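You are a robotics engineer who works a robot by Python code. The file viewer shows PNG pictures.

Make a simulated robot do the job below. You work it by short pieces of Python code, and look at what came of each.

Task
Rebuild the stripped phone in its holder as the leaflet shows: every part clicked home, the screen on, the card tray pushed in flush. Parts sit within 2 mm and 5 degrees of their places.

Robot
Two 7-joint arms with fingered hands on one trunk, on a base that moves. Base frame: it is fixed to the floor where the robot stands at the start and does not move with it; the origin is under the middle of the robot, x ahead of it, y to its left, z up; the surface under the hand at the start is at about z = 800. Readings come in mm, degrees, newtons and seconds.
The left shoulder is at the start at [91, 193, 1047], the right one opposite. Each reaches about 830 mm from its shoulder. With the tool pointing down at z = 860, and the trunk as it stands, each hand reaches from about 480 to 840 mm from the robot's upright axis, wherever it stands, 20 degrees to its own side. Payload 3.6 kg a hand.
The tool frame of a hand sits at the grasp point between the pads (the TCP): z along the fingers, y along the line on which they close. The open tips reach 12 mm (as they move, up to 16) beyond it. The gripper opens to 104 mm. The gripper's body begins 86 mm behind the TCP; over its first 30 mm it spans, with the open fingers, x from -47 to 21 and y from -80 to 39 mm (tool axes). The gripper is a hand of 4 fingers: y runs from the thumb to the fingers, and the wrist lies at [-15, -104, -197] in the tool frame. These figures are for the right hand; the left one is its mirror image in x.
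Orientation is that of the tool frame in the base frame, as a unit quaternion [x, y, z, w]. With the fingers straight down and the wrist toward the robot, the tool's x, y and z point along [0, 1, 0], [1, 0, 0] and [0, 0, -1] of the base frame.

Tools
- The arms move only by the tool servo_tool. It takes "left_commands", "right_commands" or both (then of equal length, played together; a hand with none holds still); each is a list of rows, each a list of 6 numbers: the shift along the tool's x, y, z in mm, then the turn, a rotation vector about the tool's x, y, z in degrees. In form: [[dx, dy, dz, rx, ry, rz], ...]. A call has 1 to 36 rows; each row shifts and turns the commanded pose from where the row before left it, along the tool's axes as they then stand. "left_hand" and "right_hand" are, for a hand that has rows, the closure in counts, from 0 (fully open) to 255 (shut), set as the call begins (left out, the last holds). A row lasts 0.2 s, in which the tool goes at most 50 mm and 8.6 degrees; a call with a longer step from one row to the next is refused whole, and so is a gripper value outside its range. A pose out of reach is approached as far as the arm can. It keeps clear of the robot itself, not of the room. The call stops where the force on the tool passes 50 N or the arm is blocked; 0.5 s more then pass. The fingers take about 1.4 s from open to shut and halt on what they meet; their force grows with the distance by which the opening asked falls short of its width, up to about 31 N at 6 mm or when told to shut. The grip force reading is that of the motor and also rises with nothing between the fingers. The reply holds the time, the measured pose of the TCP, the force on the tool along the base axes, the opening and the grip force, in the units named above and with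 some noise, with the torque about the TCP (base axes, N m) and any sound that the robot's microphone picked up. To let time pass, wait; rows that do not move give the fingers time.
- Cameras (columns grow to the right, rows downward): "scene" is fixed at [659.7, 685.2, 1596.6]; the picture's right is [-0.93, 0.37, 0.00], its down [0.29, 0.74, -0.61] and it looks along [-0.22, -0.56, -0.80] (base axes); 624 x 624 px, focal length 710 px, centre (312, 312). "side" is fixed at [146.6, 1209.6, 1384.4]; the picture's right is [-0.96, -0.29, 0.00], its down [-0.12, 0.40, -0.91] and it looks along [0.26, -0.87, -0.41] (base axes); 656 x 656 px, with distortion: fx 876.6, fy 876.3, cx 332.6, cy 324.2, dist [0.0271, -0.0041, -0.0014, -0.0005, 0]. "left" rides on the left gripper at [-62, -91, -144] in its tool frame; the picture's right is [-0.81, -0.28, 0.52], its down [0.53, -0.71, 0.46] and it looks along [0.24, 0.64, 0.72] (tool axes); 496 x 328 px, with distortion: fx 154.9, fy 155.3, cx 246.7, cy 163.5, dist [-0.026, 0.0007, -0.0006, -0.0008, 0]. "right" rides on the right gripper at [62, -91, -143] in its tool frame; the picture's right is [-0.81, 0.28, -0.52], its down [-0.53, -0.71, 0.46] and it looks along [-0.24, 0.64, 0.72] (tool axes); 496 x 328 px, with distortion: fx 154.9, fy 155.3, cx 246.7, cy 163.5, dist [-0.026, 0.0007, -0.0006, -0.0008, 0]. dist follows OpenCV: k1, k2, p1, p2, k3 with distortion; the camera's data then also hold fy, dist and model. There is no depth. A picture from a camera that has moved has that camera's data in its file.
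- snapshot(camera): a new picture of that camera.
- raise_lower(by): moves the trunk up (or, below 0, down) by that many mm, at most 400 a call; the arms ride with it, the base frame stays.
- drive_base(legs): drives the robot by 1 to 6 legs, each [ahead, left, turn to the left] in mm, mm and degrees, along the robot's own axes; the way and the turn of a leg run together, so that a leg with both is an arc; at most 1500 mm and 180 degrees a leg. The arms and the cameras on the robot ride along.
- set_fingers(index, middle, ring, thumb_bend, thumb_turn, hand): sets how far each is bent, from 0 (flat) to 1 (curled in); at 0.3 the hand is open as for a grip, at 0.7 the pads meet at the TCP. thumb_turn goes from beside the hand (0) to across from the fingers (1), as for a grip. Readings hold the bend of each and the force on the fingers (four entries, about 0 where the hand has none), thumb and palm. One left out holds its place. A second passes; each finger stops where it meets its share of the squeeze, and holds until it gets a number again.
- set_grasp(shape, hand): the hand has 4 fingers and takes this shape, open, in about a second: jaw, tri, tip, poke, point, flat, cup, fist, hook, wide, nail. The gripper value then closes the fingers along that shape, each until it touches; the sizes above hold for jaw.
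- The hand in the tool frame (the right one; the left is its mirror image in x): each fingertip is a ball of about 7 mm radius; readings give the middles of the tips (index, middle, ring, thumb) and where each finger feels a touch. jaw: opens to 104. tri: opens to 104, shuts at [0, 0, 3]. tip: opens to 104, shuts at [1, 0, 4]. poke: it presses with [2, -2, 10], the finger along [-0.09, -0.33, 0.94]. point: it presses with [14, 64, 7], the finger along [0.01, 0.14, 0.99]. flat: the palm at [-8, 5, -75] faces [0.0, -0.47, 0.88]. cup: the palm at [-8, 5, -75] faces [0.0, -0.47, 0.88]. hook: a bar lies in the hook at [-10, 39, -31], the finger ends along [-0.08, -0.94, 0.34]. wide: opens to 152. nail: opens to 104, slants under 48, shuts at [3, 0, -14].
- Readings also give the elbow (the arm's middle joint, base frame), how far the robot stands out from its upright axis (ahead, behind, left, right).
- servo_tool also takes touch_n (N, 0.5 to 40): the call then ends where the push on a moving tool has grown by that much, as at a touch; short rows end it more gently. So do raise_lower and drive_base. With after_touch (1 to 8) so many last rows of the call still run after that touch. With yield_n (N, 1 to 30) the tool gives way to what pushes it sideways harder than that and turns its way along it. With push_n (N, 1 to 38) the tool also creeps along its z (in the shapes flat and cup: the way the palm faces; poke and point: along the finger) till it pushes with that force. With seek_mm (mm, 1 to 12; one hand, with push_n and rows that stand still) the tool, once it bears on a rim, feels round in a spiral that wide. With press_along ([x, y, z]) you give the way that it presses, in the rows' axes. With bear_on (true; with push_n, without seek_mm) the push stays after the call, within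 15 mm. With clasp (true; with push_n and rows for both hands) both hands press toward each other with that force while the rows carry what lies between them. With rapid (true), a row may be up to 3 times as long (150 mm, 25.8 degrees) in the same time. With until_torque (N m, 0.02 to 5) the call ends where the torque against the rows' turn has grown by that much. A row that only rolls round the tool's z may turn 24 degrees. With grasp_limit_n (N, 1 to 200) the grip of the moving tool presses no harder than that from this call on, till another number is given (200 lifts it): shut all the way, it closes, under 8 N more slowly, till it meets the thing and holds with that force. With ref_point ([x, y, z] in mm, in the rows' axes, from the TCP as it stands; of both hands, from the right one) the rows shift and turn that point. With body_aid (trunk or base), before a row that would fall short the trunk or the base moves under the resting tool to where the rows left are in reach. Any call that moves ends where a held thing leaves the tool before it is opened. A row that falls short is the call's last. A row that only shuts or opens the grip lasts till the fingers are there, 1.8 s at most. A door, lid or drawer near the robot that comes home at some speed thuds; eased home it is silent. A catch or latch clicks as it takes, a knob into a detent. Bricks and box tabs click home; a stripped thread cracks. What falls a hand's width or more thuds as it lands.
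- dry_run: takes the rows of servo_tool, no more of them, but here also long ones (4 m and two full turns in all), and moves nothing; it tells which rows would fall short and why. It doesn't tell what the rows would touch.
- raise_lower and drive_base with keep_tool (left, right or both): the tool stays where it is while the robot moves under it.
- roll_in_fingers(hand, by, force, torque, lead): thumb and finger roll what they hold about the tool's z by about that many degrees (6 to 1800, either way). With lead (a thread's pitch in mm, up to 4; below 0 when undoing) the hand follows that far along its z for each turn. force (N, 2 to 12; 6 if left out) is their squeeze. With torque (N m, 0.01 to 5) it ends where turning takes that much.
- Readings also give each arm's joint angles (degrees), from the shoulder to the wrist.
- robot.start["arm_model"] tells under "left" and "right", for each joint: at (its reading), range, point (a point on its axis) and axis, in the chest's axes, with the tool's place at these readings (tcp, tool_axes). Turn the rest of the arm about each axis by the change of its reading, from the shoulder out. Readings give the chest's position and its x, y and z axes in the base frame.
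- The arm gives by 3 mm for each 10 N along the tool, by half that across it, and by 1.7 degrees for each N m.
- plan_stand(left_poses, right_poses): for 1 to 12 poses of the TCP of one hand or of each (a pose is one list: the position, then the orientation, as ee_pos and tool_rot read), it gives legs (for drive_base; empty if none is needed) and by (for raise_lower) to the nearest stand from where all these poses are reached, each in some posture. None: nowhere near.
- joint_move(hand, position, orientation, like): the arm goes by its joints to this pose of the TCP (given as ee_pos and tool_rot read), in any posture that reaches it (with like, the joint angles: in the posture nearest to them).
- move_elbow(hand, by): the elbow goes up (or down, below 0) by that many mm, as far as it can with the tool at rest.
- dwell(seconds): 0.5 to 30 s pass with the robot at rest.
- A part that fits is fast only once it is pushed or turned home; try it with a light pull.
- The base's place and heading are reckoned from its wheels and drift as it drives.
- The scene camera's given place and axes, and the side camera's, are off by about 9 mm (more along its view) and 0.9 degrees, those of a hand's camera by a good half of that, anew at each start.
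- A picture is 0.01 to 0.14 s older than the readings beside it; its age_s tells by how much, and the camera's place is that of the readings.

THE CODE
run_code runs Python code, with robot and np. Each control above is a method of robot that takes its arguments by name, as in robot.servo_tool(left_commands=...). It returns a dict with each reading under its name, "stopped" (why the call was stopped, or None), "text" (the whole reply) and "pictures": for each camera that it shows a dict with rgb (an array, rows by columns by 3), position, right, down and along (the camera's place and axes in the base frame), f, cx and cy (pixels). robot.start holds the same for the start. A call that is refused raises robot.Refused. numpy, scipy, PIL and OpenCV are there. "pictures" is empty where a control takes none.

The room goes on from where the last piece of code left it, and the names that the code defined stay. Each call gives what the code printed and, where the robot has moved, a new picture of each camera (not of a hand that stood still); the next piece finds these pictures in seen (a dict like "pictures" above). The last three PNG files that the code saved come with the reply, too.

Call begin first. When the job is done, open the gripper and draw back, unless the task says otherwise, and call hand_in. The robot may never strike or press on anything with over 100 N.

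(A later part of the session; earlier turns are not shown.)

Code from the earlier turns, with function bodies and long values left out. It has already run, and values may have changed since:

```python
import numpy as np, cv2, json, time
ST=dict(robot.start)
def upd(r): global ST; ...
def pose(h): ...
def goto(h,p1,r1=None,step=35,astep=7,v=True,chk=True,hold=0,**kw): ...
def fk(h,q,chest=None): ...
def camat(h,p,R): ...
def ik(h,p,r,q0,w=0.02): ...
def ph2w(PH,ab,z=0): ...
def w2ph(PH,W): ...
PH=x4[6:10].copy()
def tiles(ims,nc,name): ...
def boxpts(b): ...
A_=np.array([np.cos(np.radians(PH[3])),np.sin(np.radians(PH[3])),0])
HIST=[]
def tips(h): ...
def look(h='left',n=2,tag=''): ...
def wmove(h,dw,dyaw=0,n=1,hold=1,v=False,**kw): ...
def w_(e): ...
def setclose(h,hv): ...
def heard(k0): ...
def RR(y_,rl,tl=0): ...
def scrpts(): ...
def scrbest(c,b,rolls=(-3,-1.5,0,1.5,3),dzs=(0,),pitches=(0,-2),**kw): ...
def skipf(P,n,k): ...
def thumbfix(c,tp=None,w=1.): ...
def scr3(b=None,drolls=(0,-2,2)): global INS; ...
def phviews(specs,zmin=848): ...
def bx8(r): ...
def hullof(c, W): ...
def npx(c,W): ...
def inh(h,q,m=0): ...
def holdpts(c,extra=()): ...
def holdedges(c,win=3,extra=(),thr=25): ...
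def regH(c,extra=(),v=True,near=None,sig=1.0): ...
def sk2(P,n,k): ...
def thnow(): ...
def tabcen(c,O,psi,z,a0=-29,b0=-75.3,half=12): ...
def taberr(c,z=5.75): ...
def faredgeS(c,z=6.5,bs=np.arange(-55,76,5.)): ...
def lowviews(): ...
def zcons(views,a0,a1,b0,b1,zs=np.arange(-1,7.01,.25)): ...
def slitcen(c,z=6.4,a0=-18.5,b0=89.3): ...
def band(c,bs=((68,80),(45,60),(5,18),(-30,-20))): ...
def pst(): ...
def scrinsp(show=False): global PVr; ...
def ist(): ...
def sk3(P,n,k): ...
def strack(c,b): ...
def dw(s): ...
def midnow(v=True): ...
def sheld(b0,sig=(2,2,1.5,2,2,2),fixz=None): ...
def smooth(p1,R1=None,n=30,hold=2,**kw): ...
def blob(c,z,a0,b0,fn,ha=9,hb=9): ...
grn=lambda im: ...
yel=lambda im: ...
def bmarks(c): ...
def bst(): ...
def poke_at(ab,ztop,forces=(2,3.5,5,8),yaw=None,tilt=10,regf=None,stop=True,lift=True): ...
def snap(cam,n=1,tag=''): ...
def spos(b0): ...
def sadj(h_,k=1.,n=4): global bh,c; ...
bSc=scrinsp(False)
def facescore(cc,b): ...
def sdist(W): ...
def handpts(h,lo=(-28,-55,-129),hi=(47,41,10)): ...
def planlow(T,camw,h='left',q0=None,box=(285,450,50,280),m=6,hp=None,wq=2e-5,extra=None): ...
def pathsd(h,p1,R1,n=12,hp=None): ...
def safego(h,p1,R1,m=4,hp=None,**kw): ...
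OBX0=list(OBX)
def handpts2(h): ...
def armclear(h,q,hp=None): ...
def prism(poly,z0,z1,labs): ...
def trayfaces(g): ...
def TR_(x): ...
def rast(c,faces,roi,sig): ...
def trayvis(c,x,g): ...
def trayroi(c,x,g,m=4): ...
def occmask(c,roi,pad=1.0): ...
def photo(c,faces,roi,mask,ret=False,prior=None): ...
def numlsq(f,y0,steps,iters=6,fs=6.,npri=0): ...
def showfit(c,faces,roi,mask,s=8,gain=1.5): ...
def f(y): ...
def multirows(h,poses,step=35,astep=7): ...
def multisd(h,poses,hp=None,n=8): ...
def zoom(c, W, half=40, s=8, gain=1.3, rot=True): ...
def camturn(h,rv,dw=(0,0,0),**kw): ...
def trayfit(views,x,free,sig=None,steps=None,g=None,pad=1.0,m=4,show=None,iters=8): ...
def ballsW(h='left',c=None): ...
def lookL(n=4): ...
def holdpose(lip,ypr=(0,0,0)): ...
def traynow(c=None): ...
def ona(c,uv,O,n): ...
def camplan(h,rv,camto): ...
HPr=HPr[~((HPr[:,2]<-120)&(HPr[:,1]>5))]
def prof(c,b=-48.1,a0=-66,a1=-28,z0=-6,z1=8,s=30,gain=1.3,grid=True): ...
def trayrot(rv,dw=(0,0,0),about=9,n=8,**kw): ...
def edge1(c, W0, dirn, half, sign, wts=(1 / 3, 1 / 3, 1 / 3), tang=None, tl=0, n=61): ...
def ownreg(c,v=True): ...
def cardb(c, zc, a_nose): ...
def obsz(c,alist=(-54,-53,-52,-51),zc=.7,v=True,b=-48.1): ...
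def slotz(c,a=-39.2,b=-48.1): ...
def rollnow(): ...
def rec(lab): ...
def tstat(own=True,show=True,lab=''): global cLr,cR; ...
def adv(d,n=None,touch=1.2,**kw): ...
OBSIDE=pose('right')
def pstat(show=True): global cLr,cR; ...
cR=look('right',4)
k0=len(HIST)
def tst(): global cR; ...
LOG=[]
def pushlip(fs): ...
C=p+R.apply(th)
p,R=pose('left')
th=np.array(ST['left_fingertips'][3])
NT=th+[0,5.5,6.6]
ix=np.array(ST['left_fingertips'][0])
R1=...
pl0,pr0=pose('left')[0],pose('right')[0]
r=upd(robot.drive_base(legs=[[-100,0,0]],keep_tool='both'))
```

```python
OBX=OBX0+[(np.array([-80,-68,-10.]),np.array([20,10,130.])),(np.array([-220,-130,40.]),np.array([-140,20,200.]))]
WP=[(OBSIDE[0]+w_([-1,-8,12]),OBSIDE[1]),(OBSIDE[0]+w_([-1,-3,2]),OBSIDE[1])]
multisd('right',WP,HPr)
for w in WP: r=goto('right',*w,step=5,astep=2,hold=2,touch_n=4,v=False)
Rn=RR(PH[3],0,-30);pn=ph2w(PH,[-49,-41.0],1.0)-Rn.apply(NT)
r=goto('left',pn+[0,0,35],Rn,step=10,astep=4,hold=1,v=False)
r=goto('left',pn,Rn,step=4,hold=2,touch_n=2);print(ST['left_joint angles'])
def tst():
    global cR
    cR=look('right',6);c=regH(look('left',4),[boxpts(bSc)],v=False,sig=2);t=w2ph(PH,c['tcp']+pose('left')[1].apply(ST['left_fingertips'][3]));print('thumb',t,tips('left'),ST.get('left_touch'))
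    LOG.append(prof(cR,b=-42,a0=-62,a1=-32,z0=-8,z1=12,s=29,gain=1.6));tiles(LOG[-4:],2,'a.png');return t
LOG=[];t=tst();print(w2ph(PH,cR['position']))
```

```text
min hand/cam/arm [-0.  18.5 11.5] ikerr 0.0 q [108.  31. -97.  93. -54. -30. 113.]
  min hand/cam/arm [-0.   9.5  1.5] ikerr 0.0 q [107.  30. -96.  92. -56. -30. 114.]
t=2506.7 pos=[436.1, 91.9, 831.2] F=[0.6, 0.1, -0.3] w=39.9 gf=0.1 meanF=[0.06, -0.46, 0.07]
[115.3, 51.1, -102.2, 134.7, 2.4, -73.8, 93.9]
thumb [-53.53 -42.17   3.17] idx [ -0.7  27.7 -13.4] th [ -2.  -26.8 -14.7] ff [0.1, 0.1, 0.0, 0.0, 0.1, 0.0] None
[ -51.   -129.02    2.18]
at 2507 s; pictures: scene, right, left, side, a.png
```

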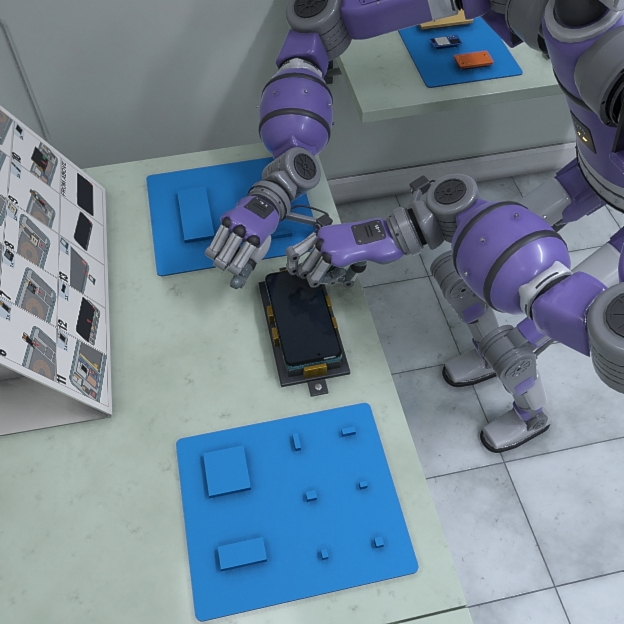

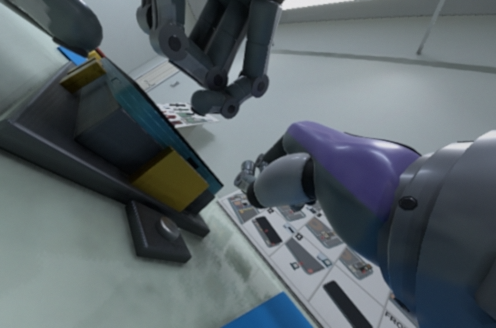

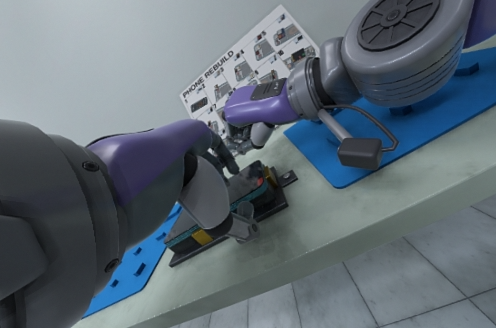

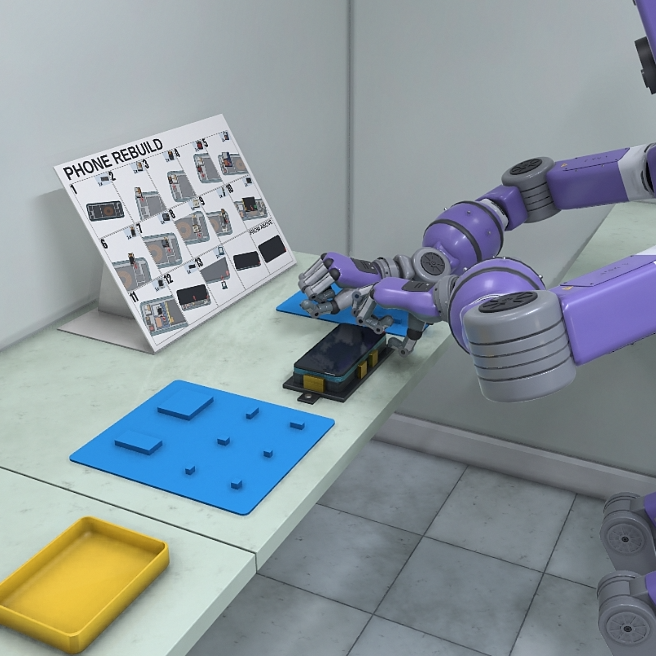

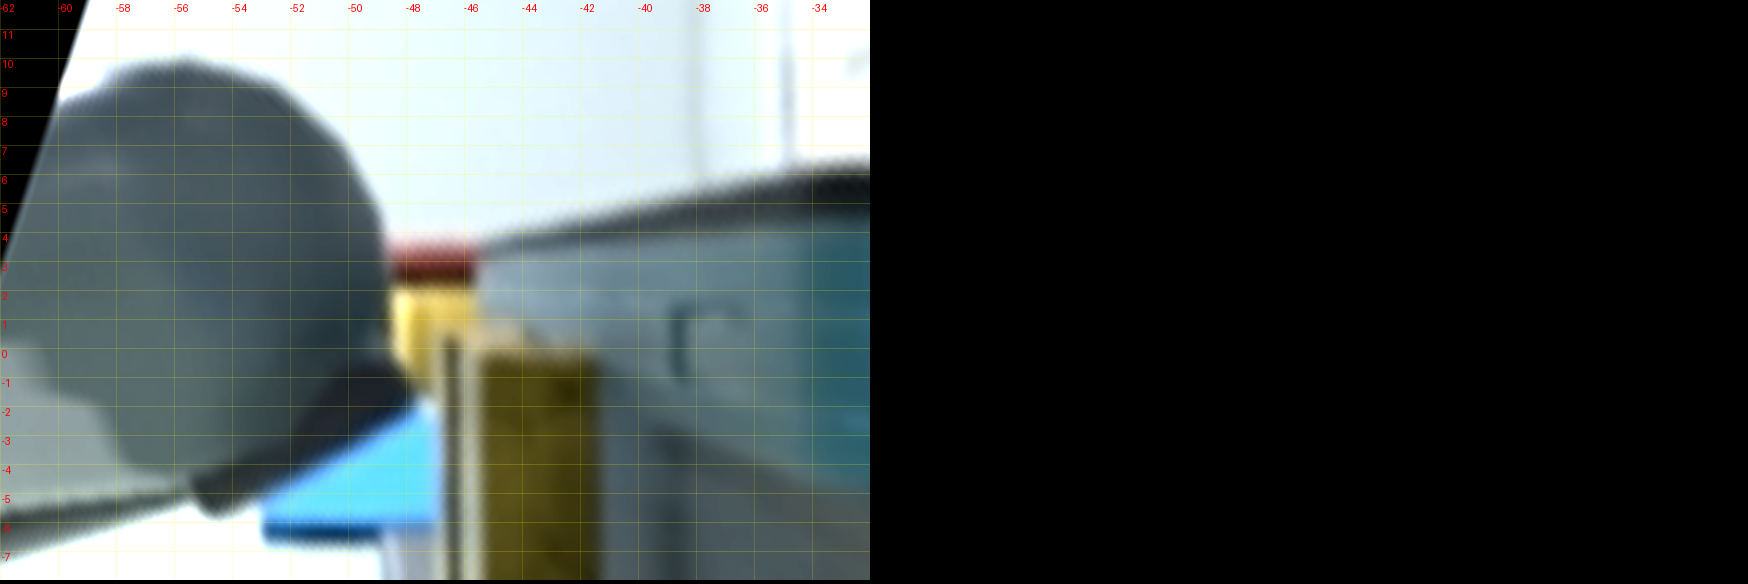

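```python
k0=len(HIST)
r=adv([7.5,.3,1.4],n=10,touch=1.5);t=tst()
```

```text
moved [ 8.27 -0.41  0.1 ] F [-0.4  0.5 -0.4]
thumb [-46.2  -42.16   4.33] idx [ -0.7  27.7 -13.4] th [ -2.  -26.8 -14.7] ff [0.1, 0.0, 0.0, 0.1, 0.1, 0.1] None
at 2510 s; pictures: scene, left, side, a.png
```

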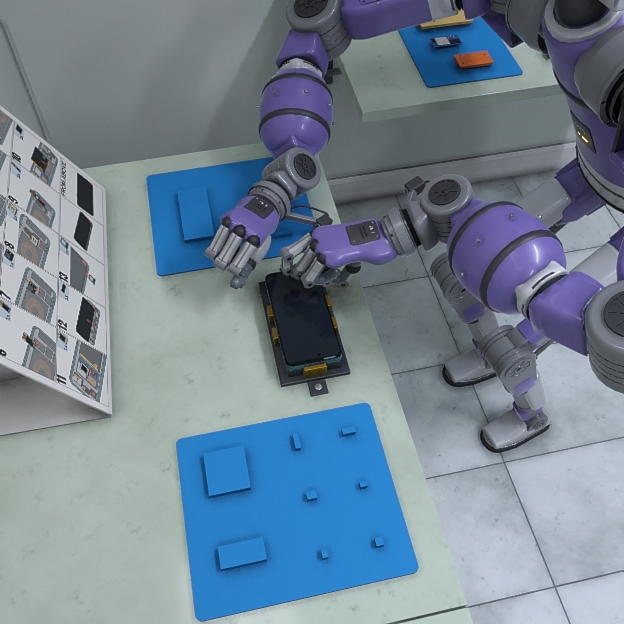

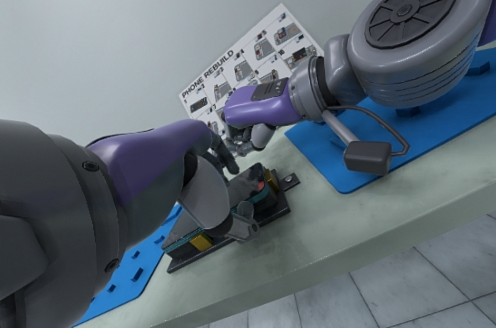

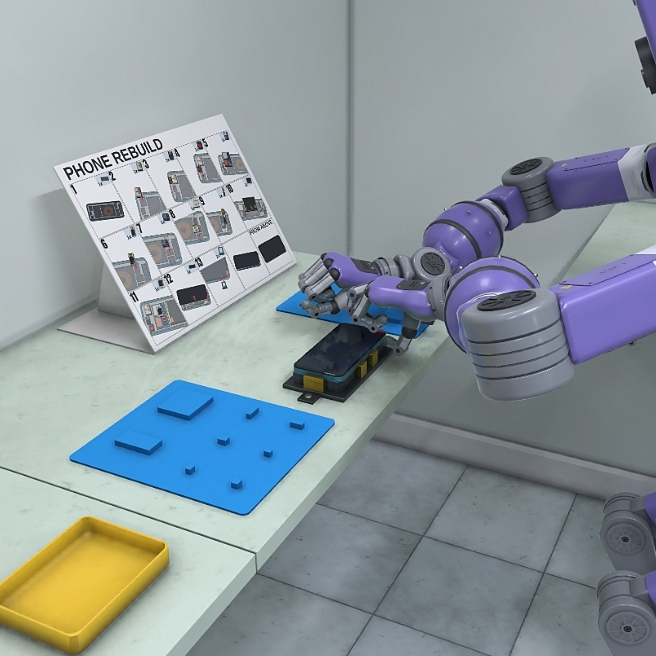

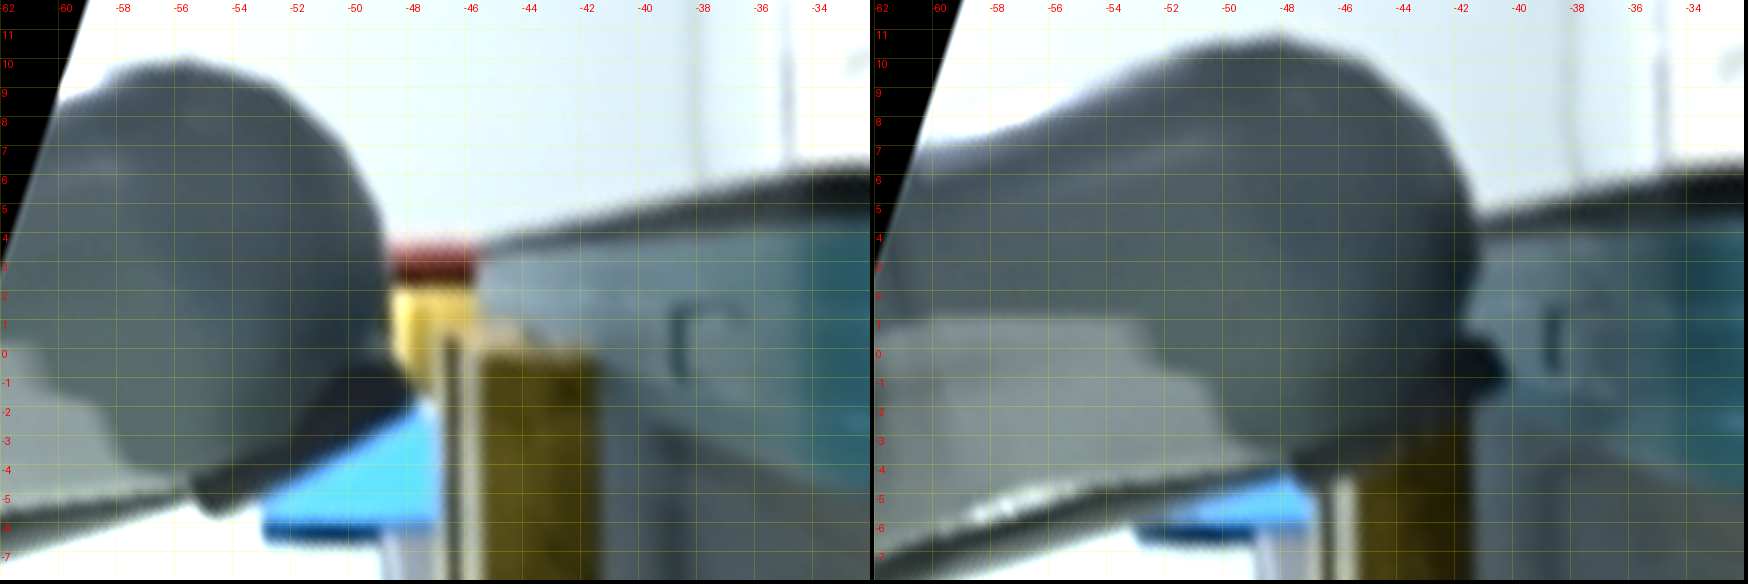

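```python
r=adv([1.3,0,.8],n=4,touch=1.5);t=tst()
```

```text
moved [1.43 0.53 2.2 ] F [ 0.7 -0.4 -0.5]
thumb [-44.18 -42.5    5.53] idx [ -0.7  27.7 -13.4] th [ -2.  -26.8 -14.7] ff [0.0, 0.0, 0.0, 0.0, 0.0, 0.1] None
at 2511 s; pictures: scene, side, a.png
```

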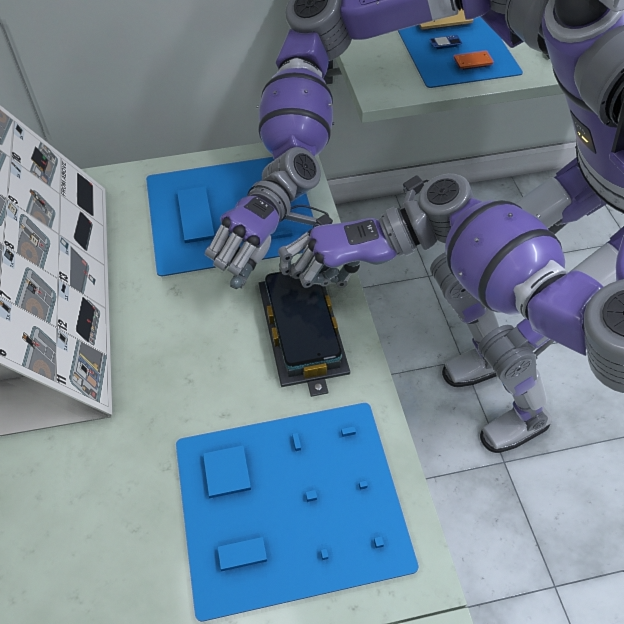

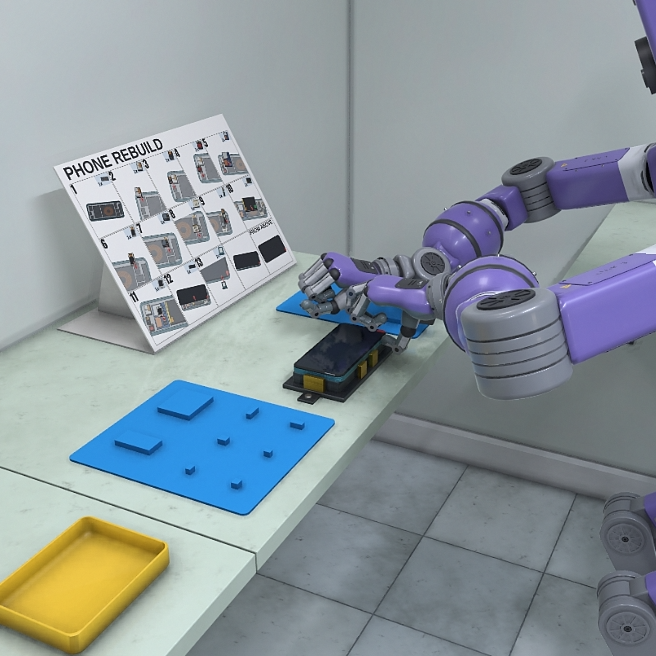

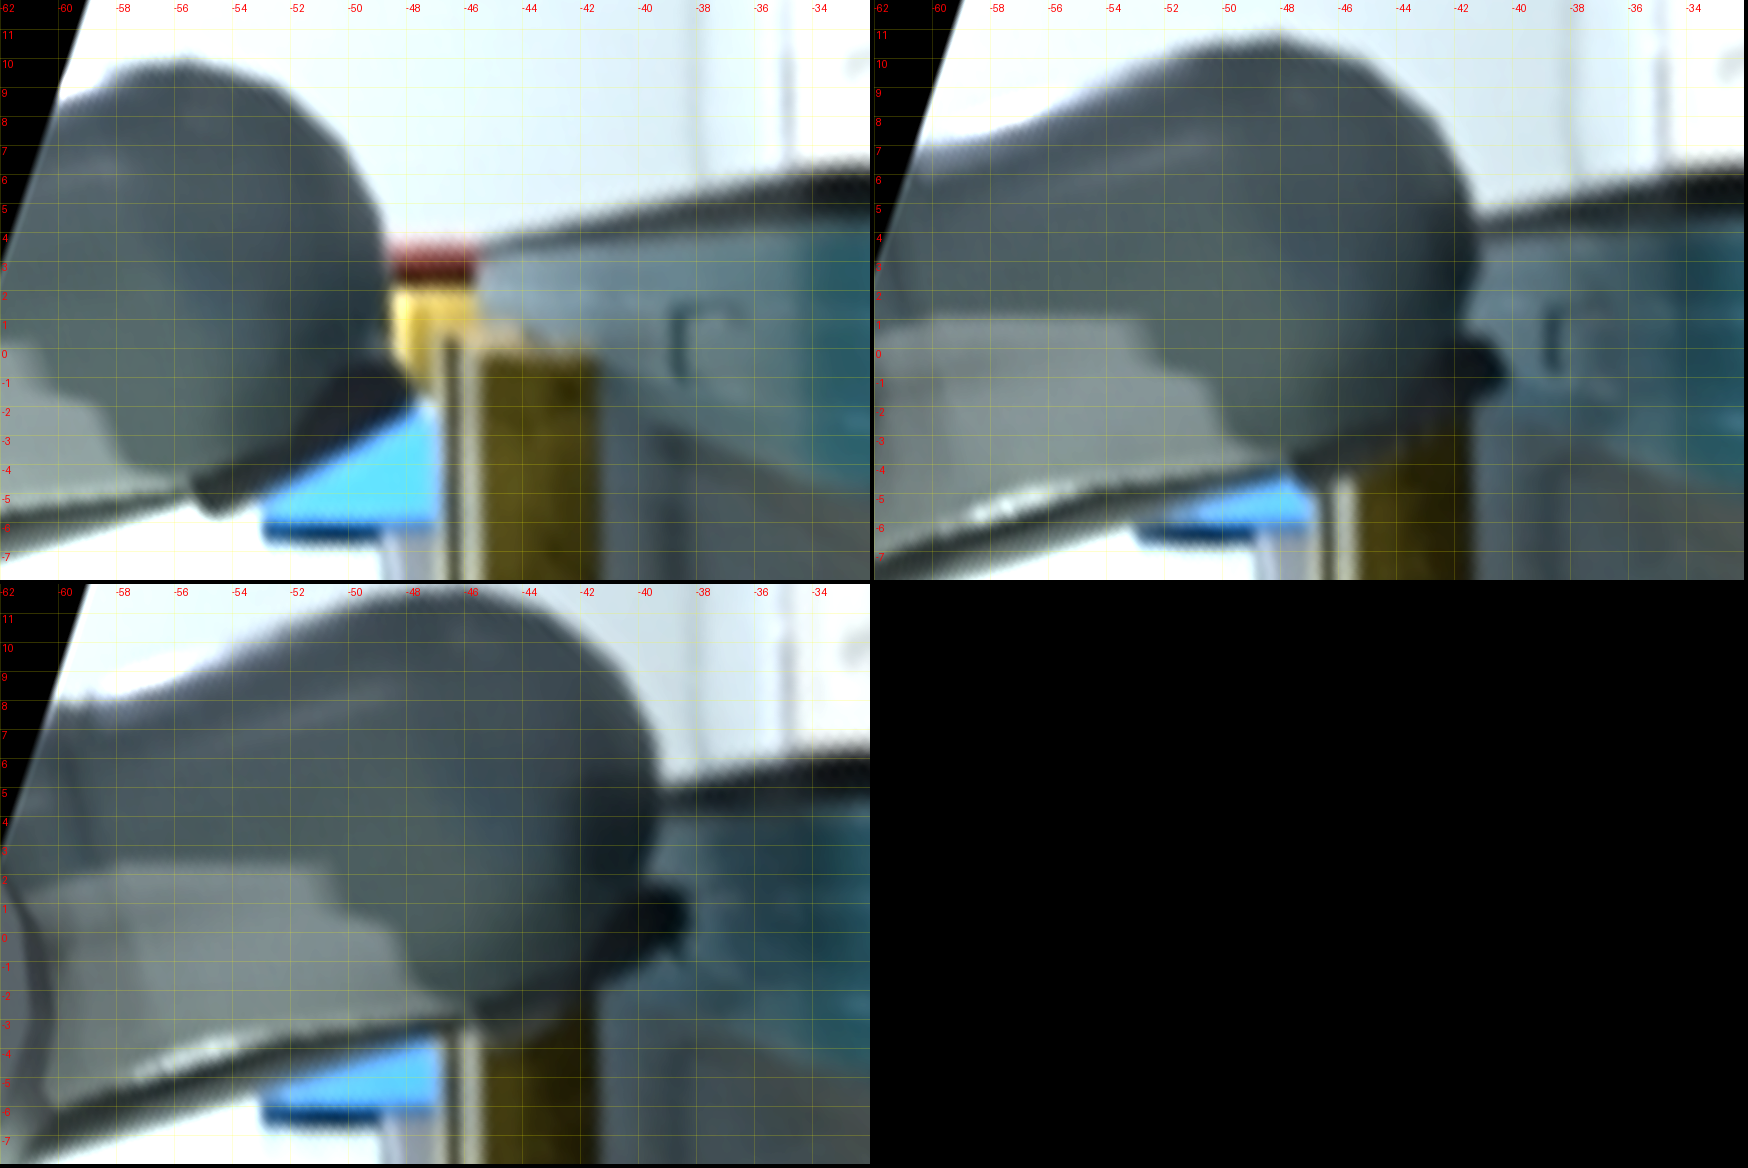

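```python
r=adv([0,0,-.6],n=2,touch=1.5);t=tst()
al=[float(v) for v in pose('left')[1].inv().apply(A_)]
pushlip((1.5,2.2));t=tst()
```

```text
moved [-0.05  0.3  -0.3 ] F [ 0.6 -0.5 -0.9]
thumb [-44.2  -42.23   5.09] idx [ -0.7  27.7 -13.4] th [ -2.  -26.8 -14.7] ff [0.0, 0.1, 0.0, 0.0, 0.0, 0.0] None
1.5 [-0.65 -0.09  0.16] 1.1 [2.2, -22.1, -7.0] [-1.2, -28.0, -15.4] [-14.59 -38.48   6.33] None
2.2 [-2.06  0.11  0.27] 1.2 [2.2, -22.2, -7.1] [-1.7, -27.8, -14.8] [-14.44 -38.76   6.03] None
thumb [-44.02 -41.4    4.28] idx [ -0.7  27.7 -13.4] th [ -1.7 -27.8 -14.8] ff [0.0, 0.1, 0.0, 0.1, 1.2, 0.0] [None, None, None, [2.2, -22.2, -7.1]]
at 2515 s; pictures: scene, side, a.png
```

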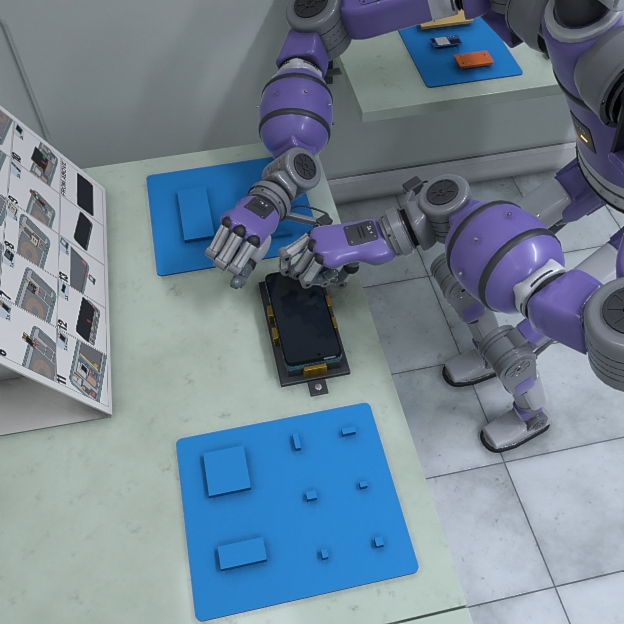

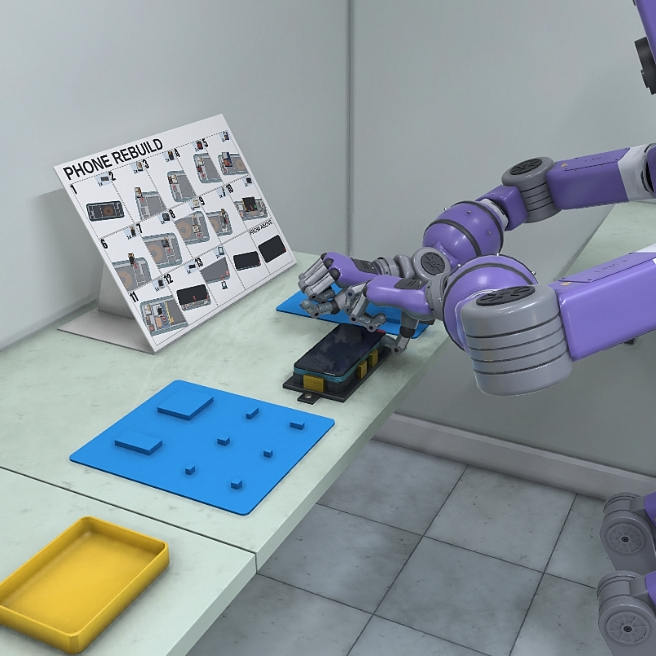

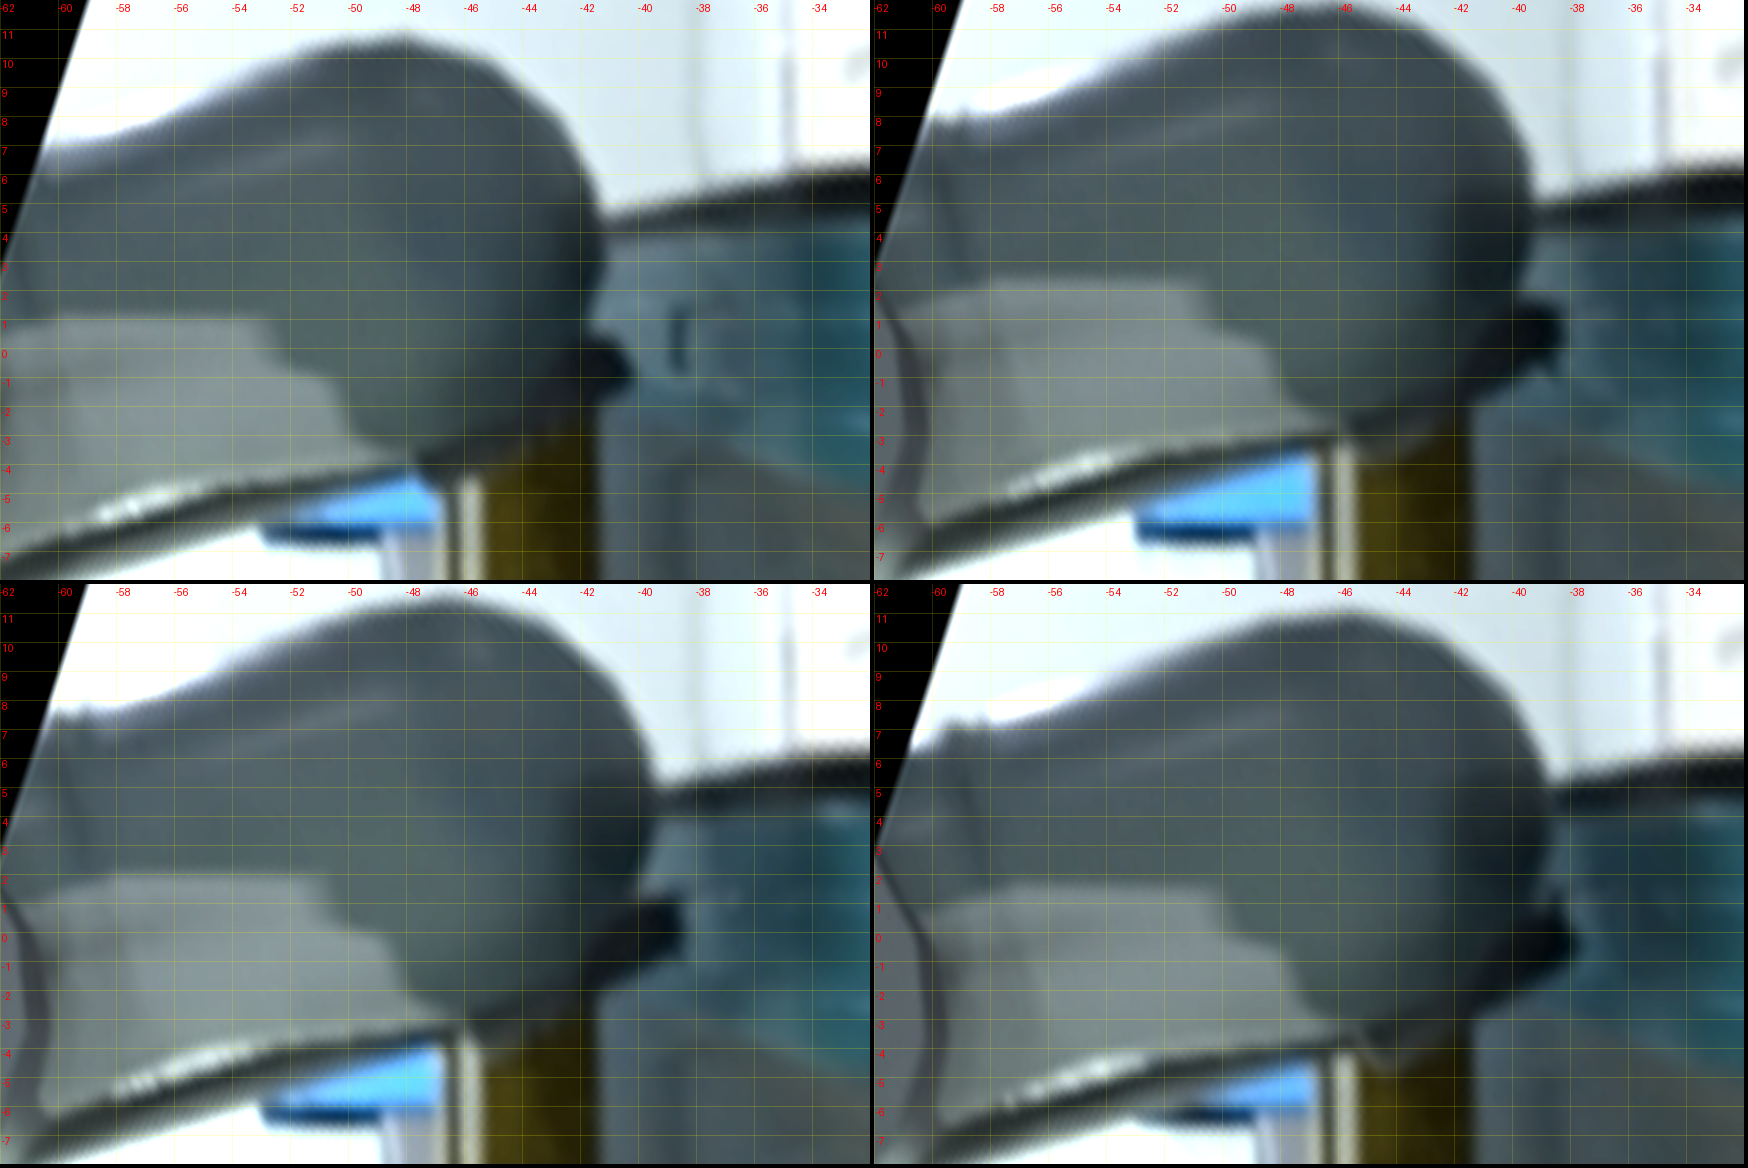

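```python
pushlip((3,4,5,6,7));t=tst();print(heard(k0))
```

```text
3 [-2.47  0.   -0.01] 3.0 [1.1, -21.8, -8.3] [-1.7, -27.8, -14.8] [-14.69 -39.1    7.33] None
4 [-3.42  0.72  0.21] 3.5 [0.1, -22.8, -6.9] [-2.9, -28.1, -15.3] [-14.38 -39.15   7.63] None
5 [-4.8   0.33  0.34] 5.7 [0.1, -23.1, -7.4] [-4.2, -27.8, -15.5] [-14.33 -39.45   6.33] None
6 [-5.91 -0.98  0.16] 6.1 [0.8, -22.4, -6.7] [-2.3, -28.1, -15.2] [-13.   -40.15   6.93] None
7 [-6.43 -0.56 -0.45] 6.2 [0.3, -22.7, -7.8] [-2.3, -28.1, -15.2] [-12.91 -40.13   6.83] None
thumb [-44.21 -43.13   4.85] idx [ -0.7  27.7 -13.4] th [ -2.3 -28.1 -15.2] ff [0.0, 0.0, 0.0, 0.0, 6.2, 0.1] [None, None, None, [0.3, -22.7, -7.8]]
[]
at 2521 s; pictures: scene, side, a.png
```

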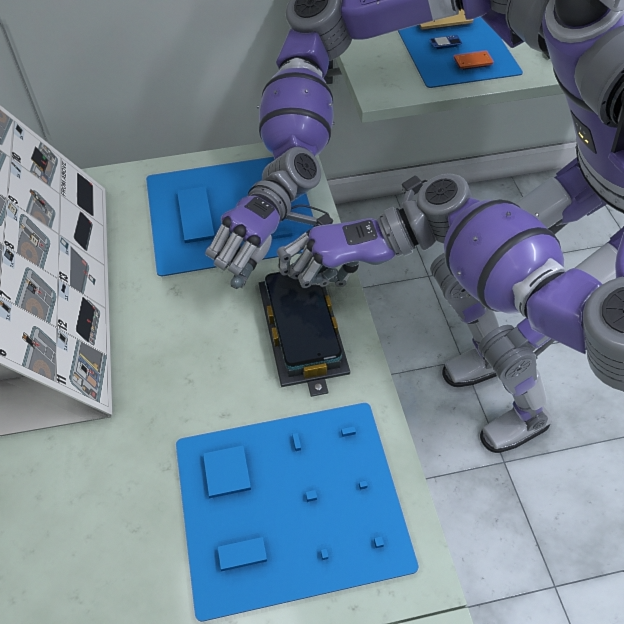

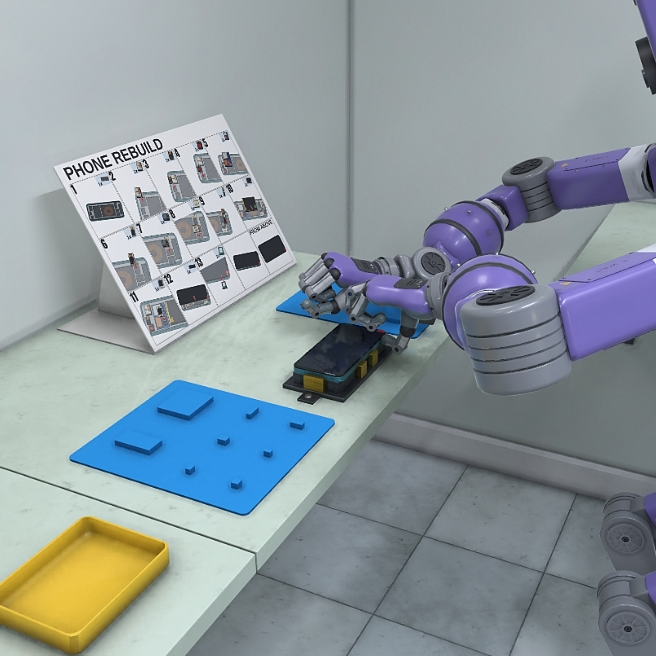

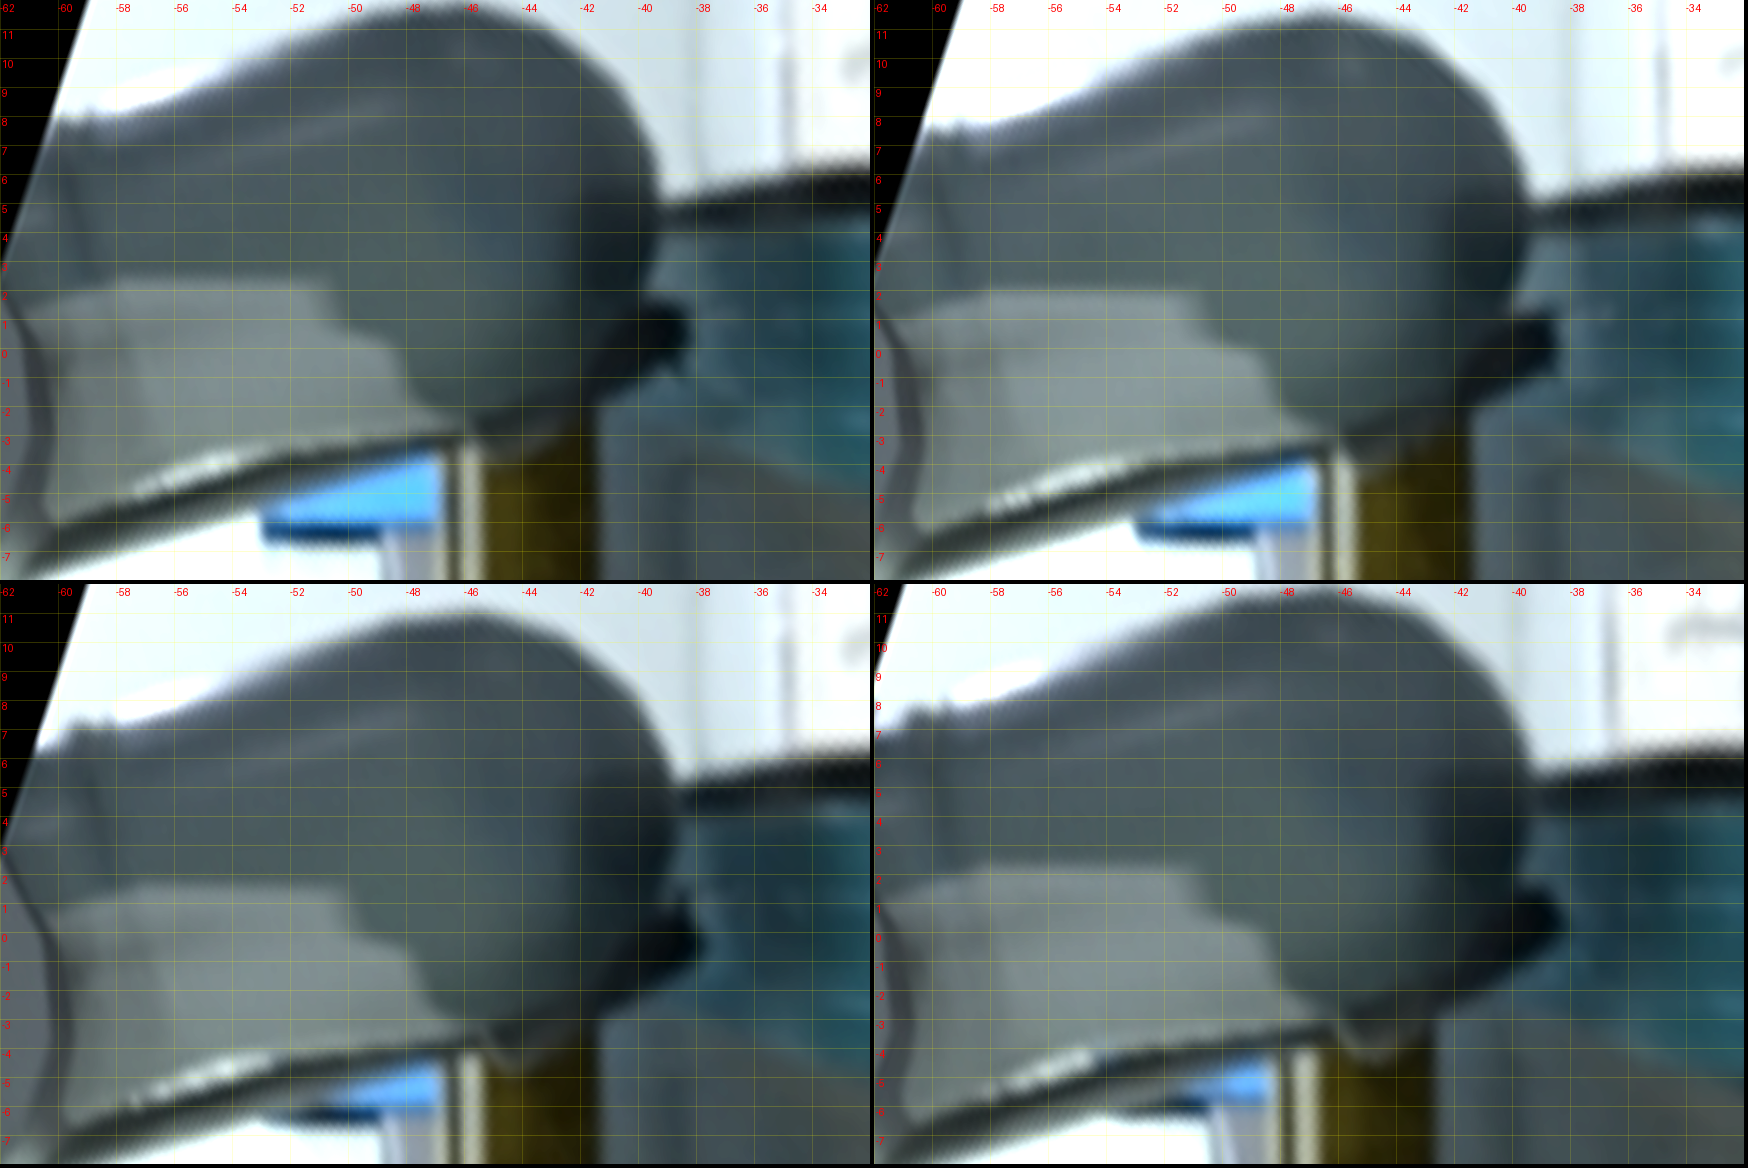

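```python
r=wmove('left',w_([-4,0,0]),n=8,hold=1);r=wmove('left',w_([-12,0,0]),n=5,hold=2);dw(2);t=tst();print(heard(k0))
tiles([prof(cR,b=-42,a0=-46,a1=-30,z0=-4,z1=7,s=70,gain=1.7)],1,'b.png')
```

```text
thumb [-56.72 -41.29   5.66] idx [ -0.7  27.7 -13.4] th [ -1.5 -27.4 -15.2] ff [0.1, 0.1, 0.0, 0.0, 0.0, 0.1] None
[]
at 2527 s; pictures: scene, left, side, a.png, b.png
```

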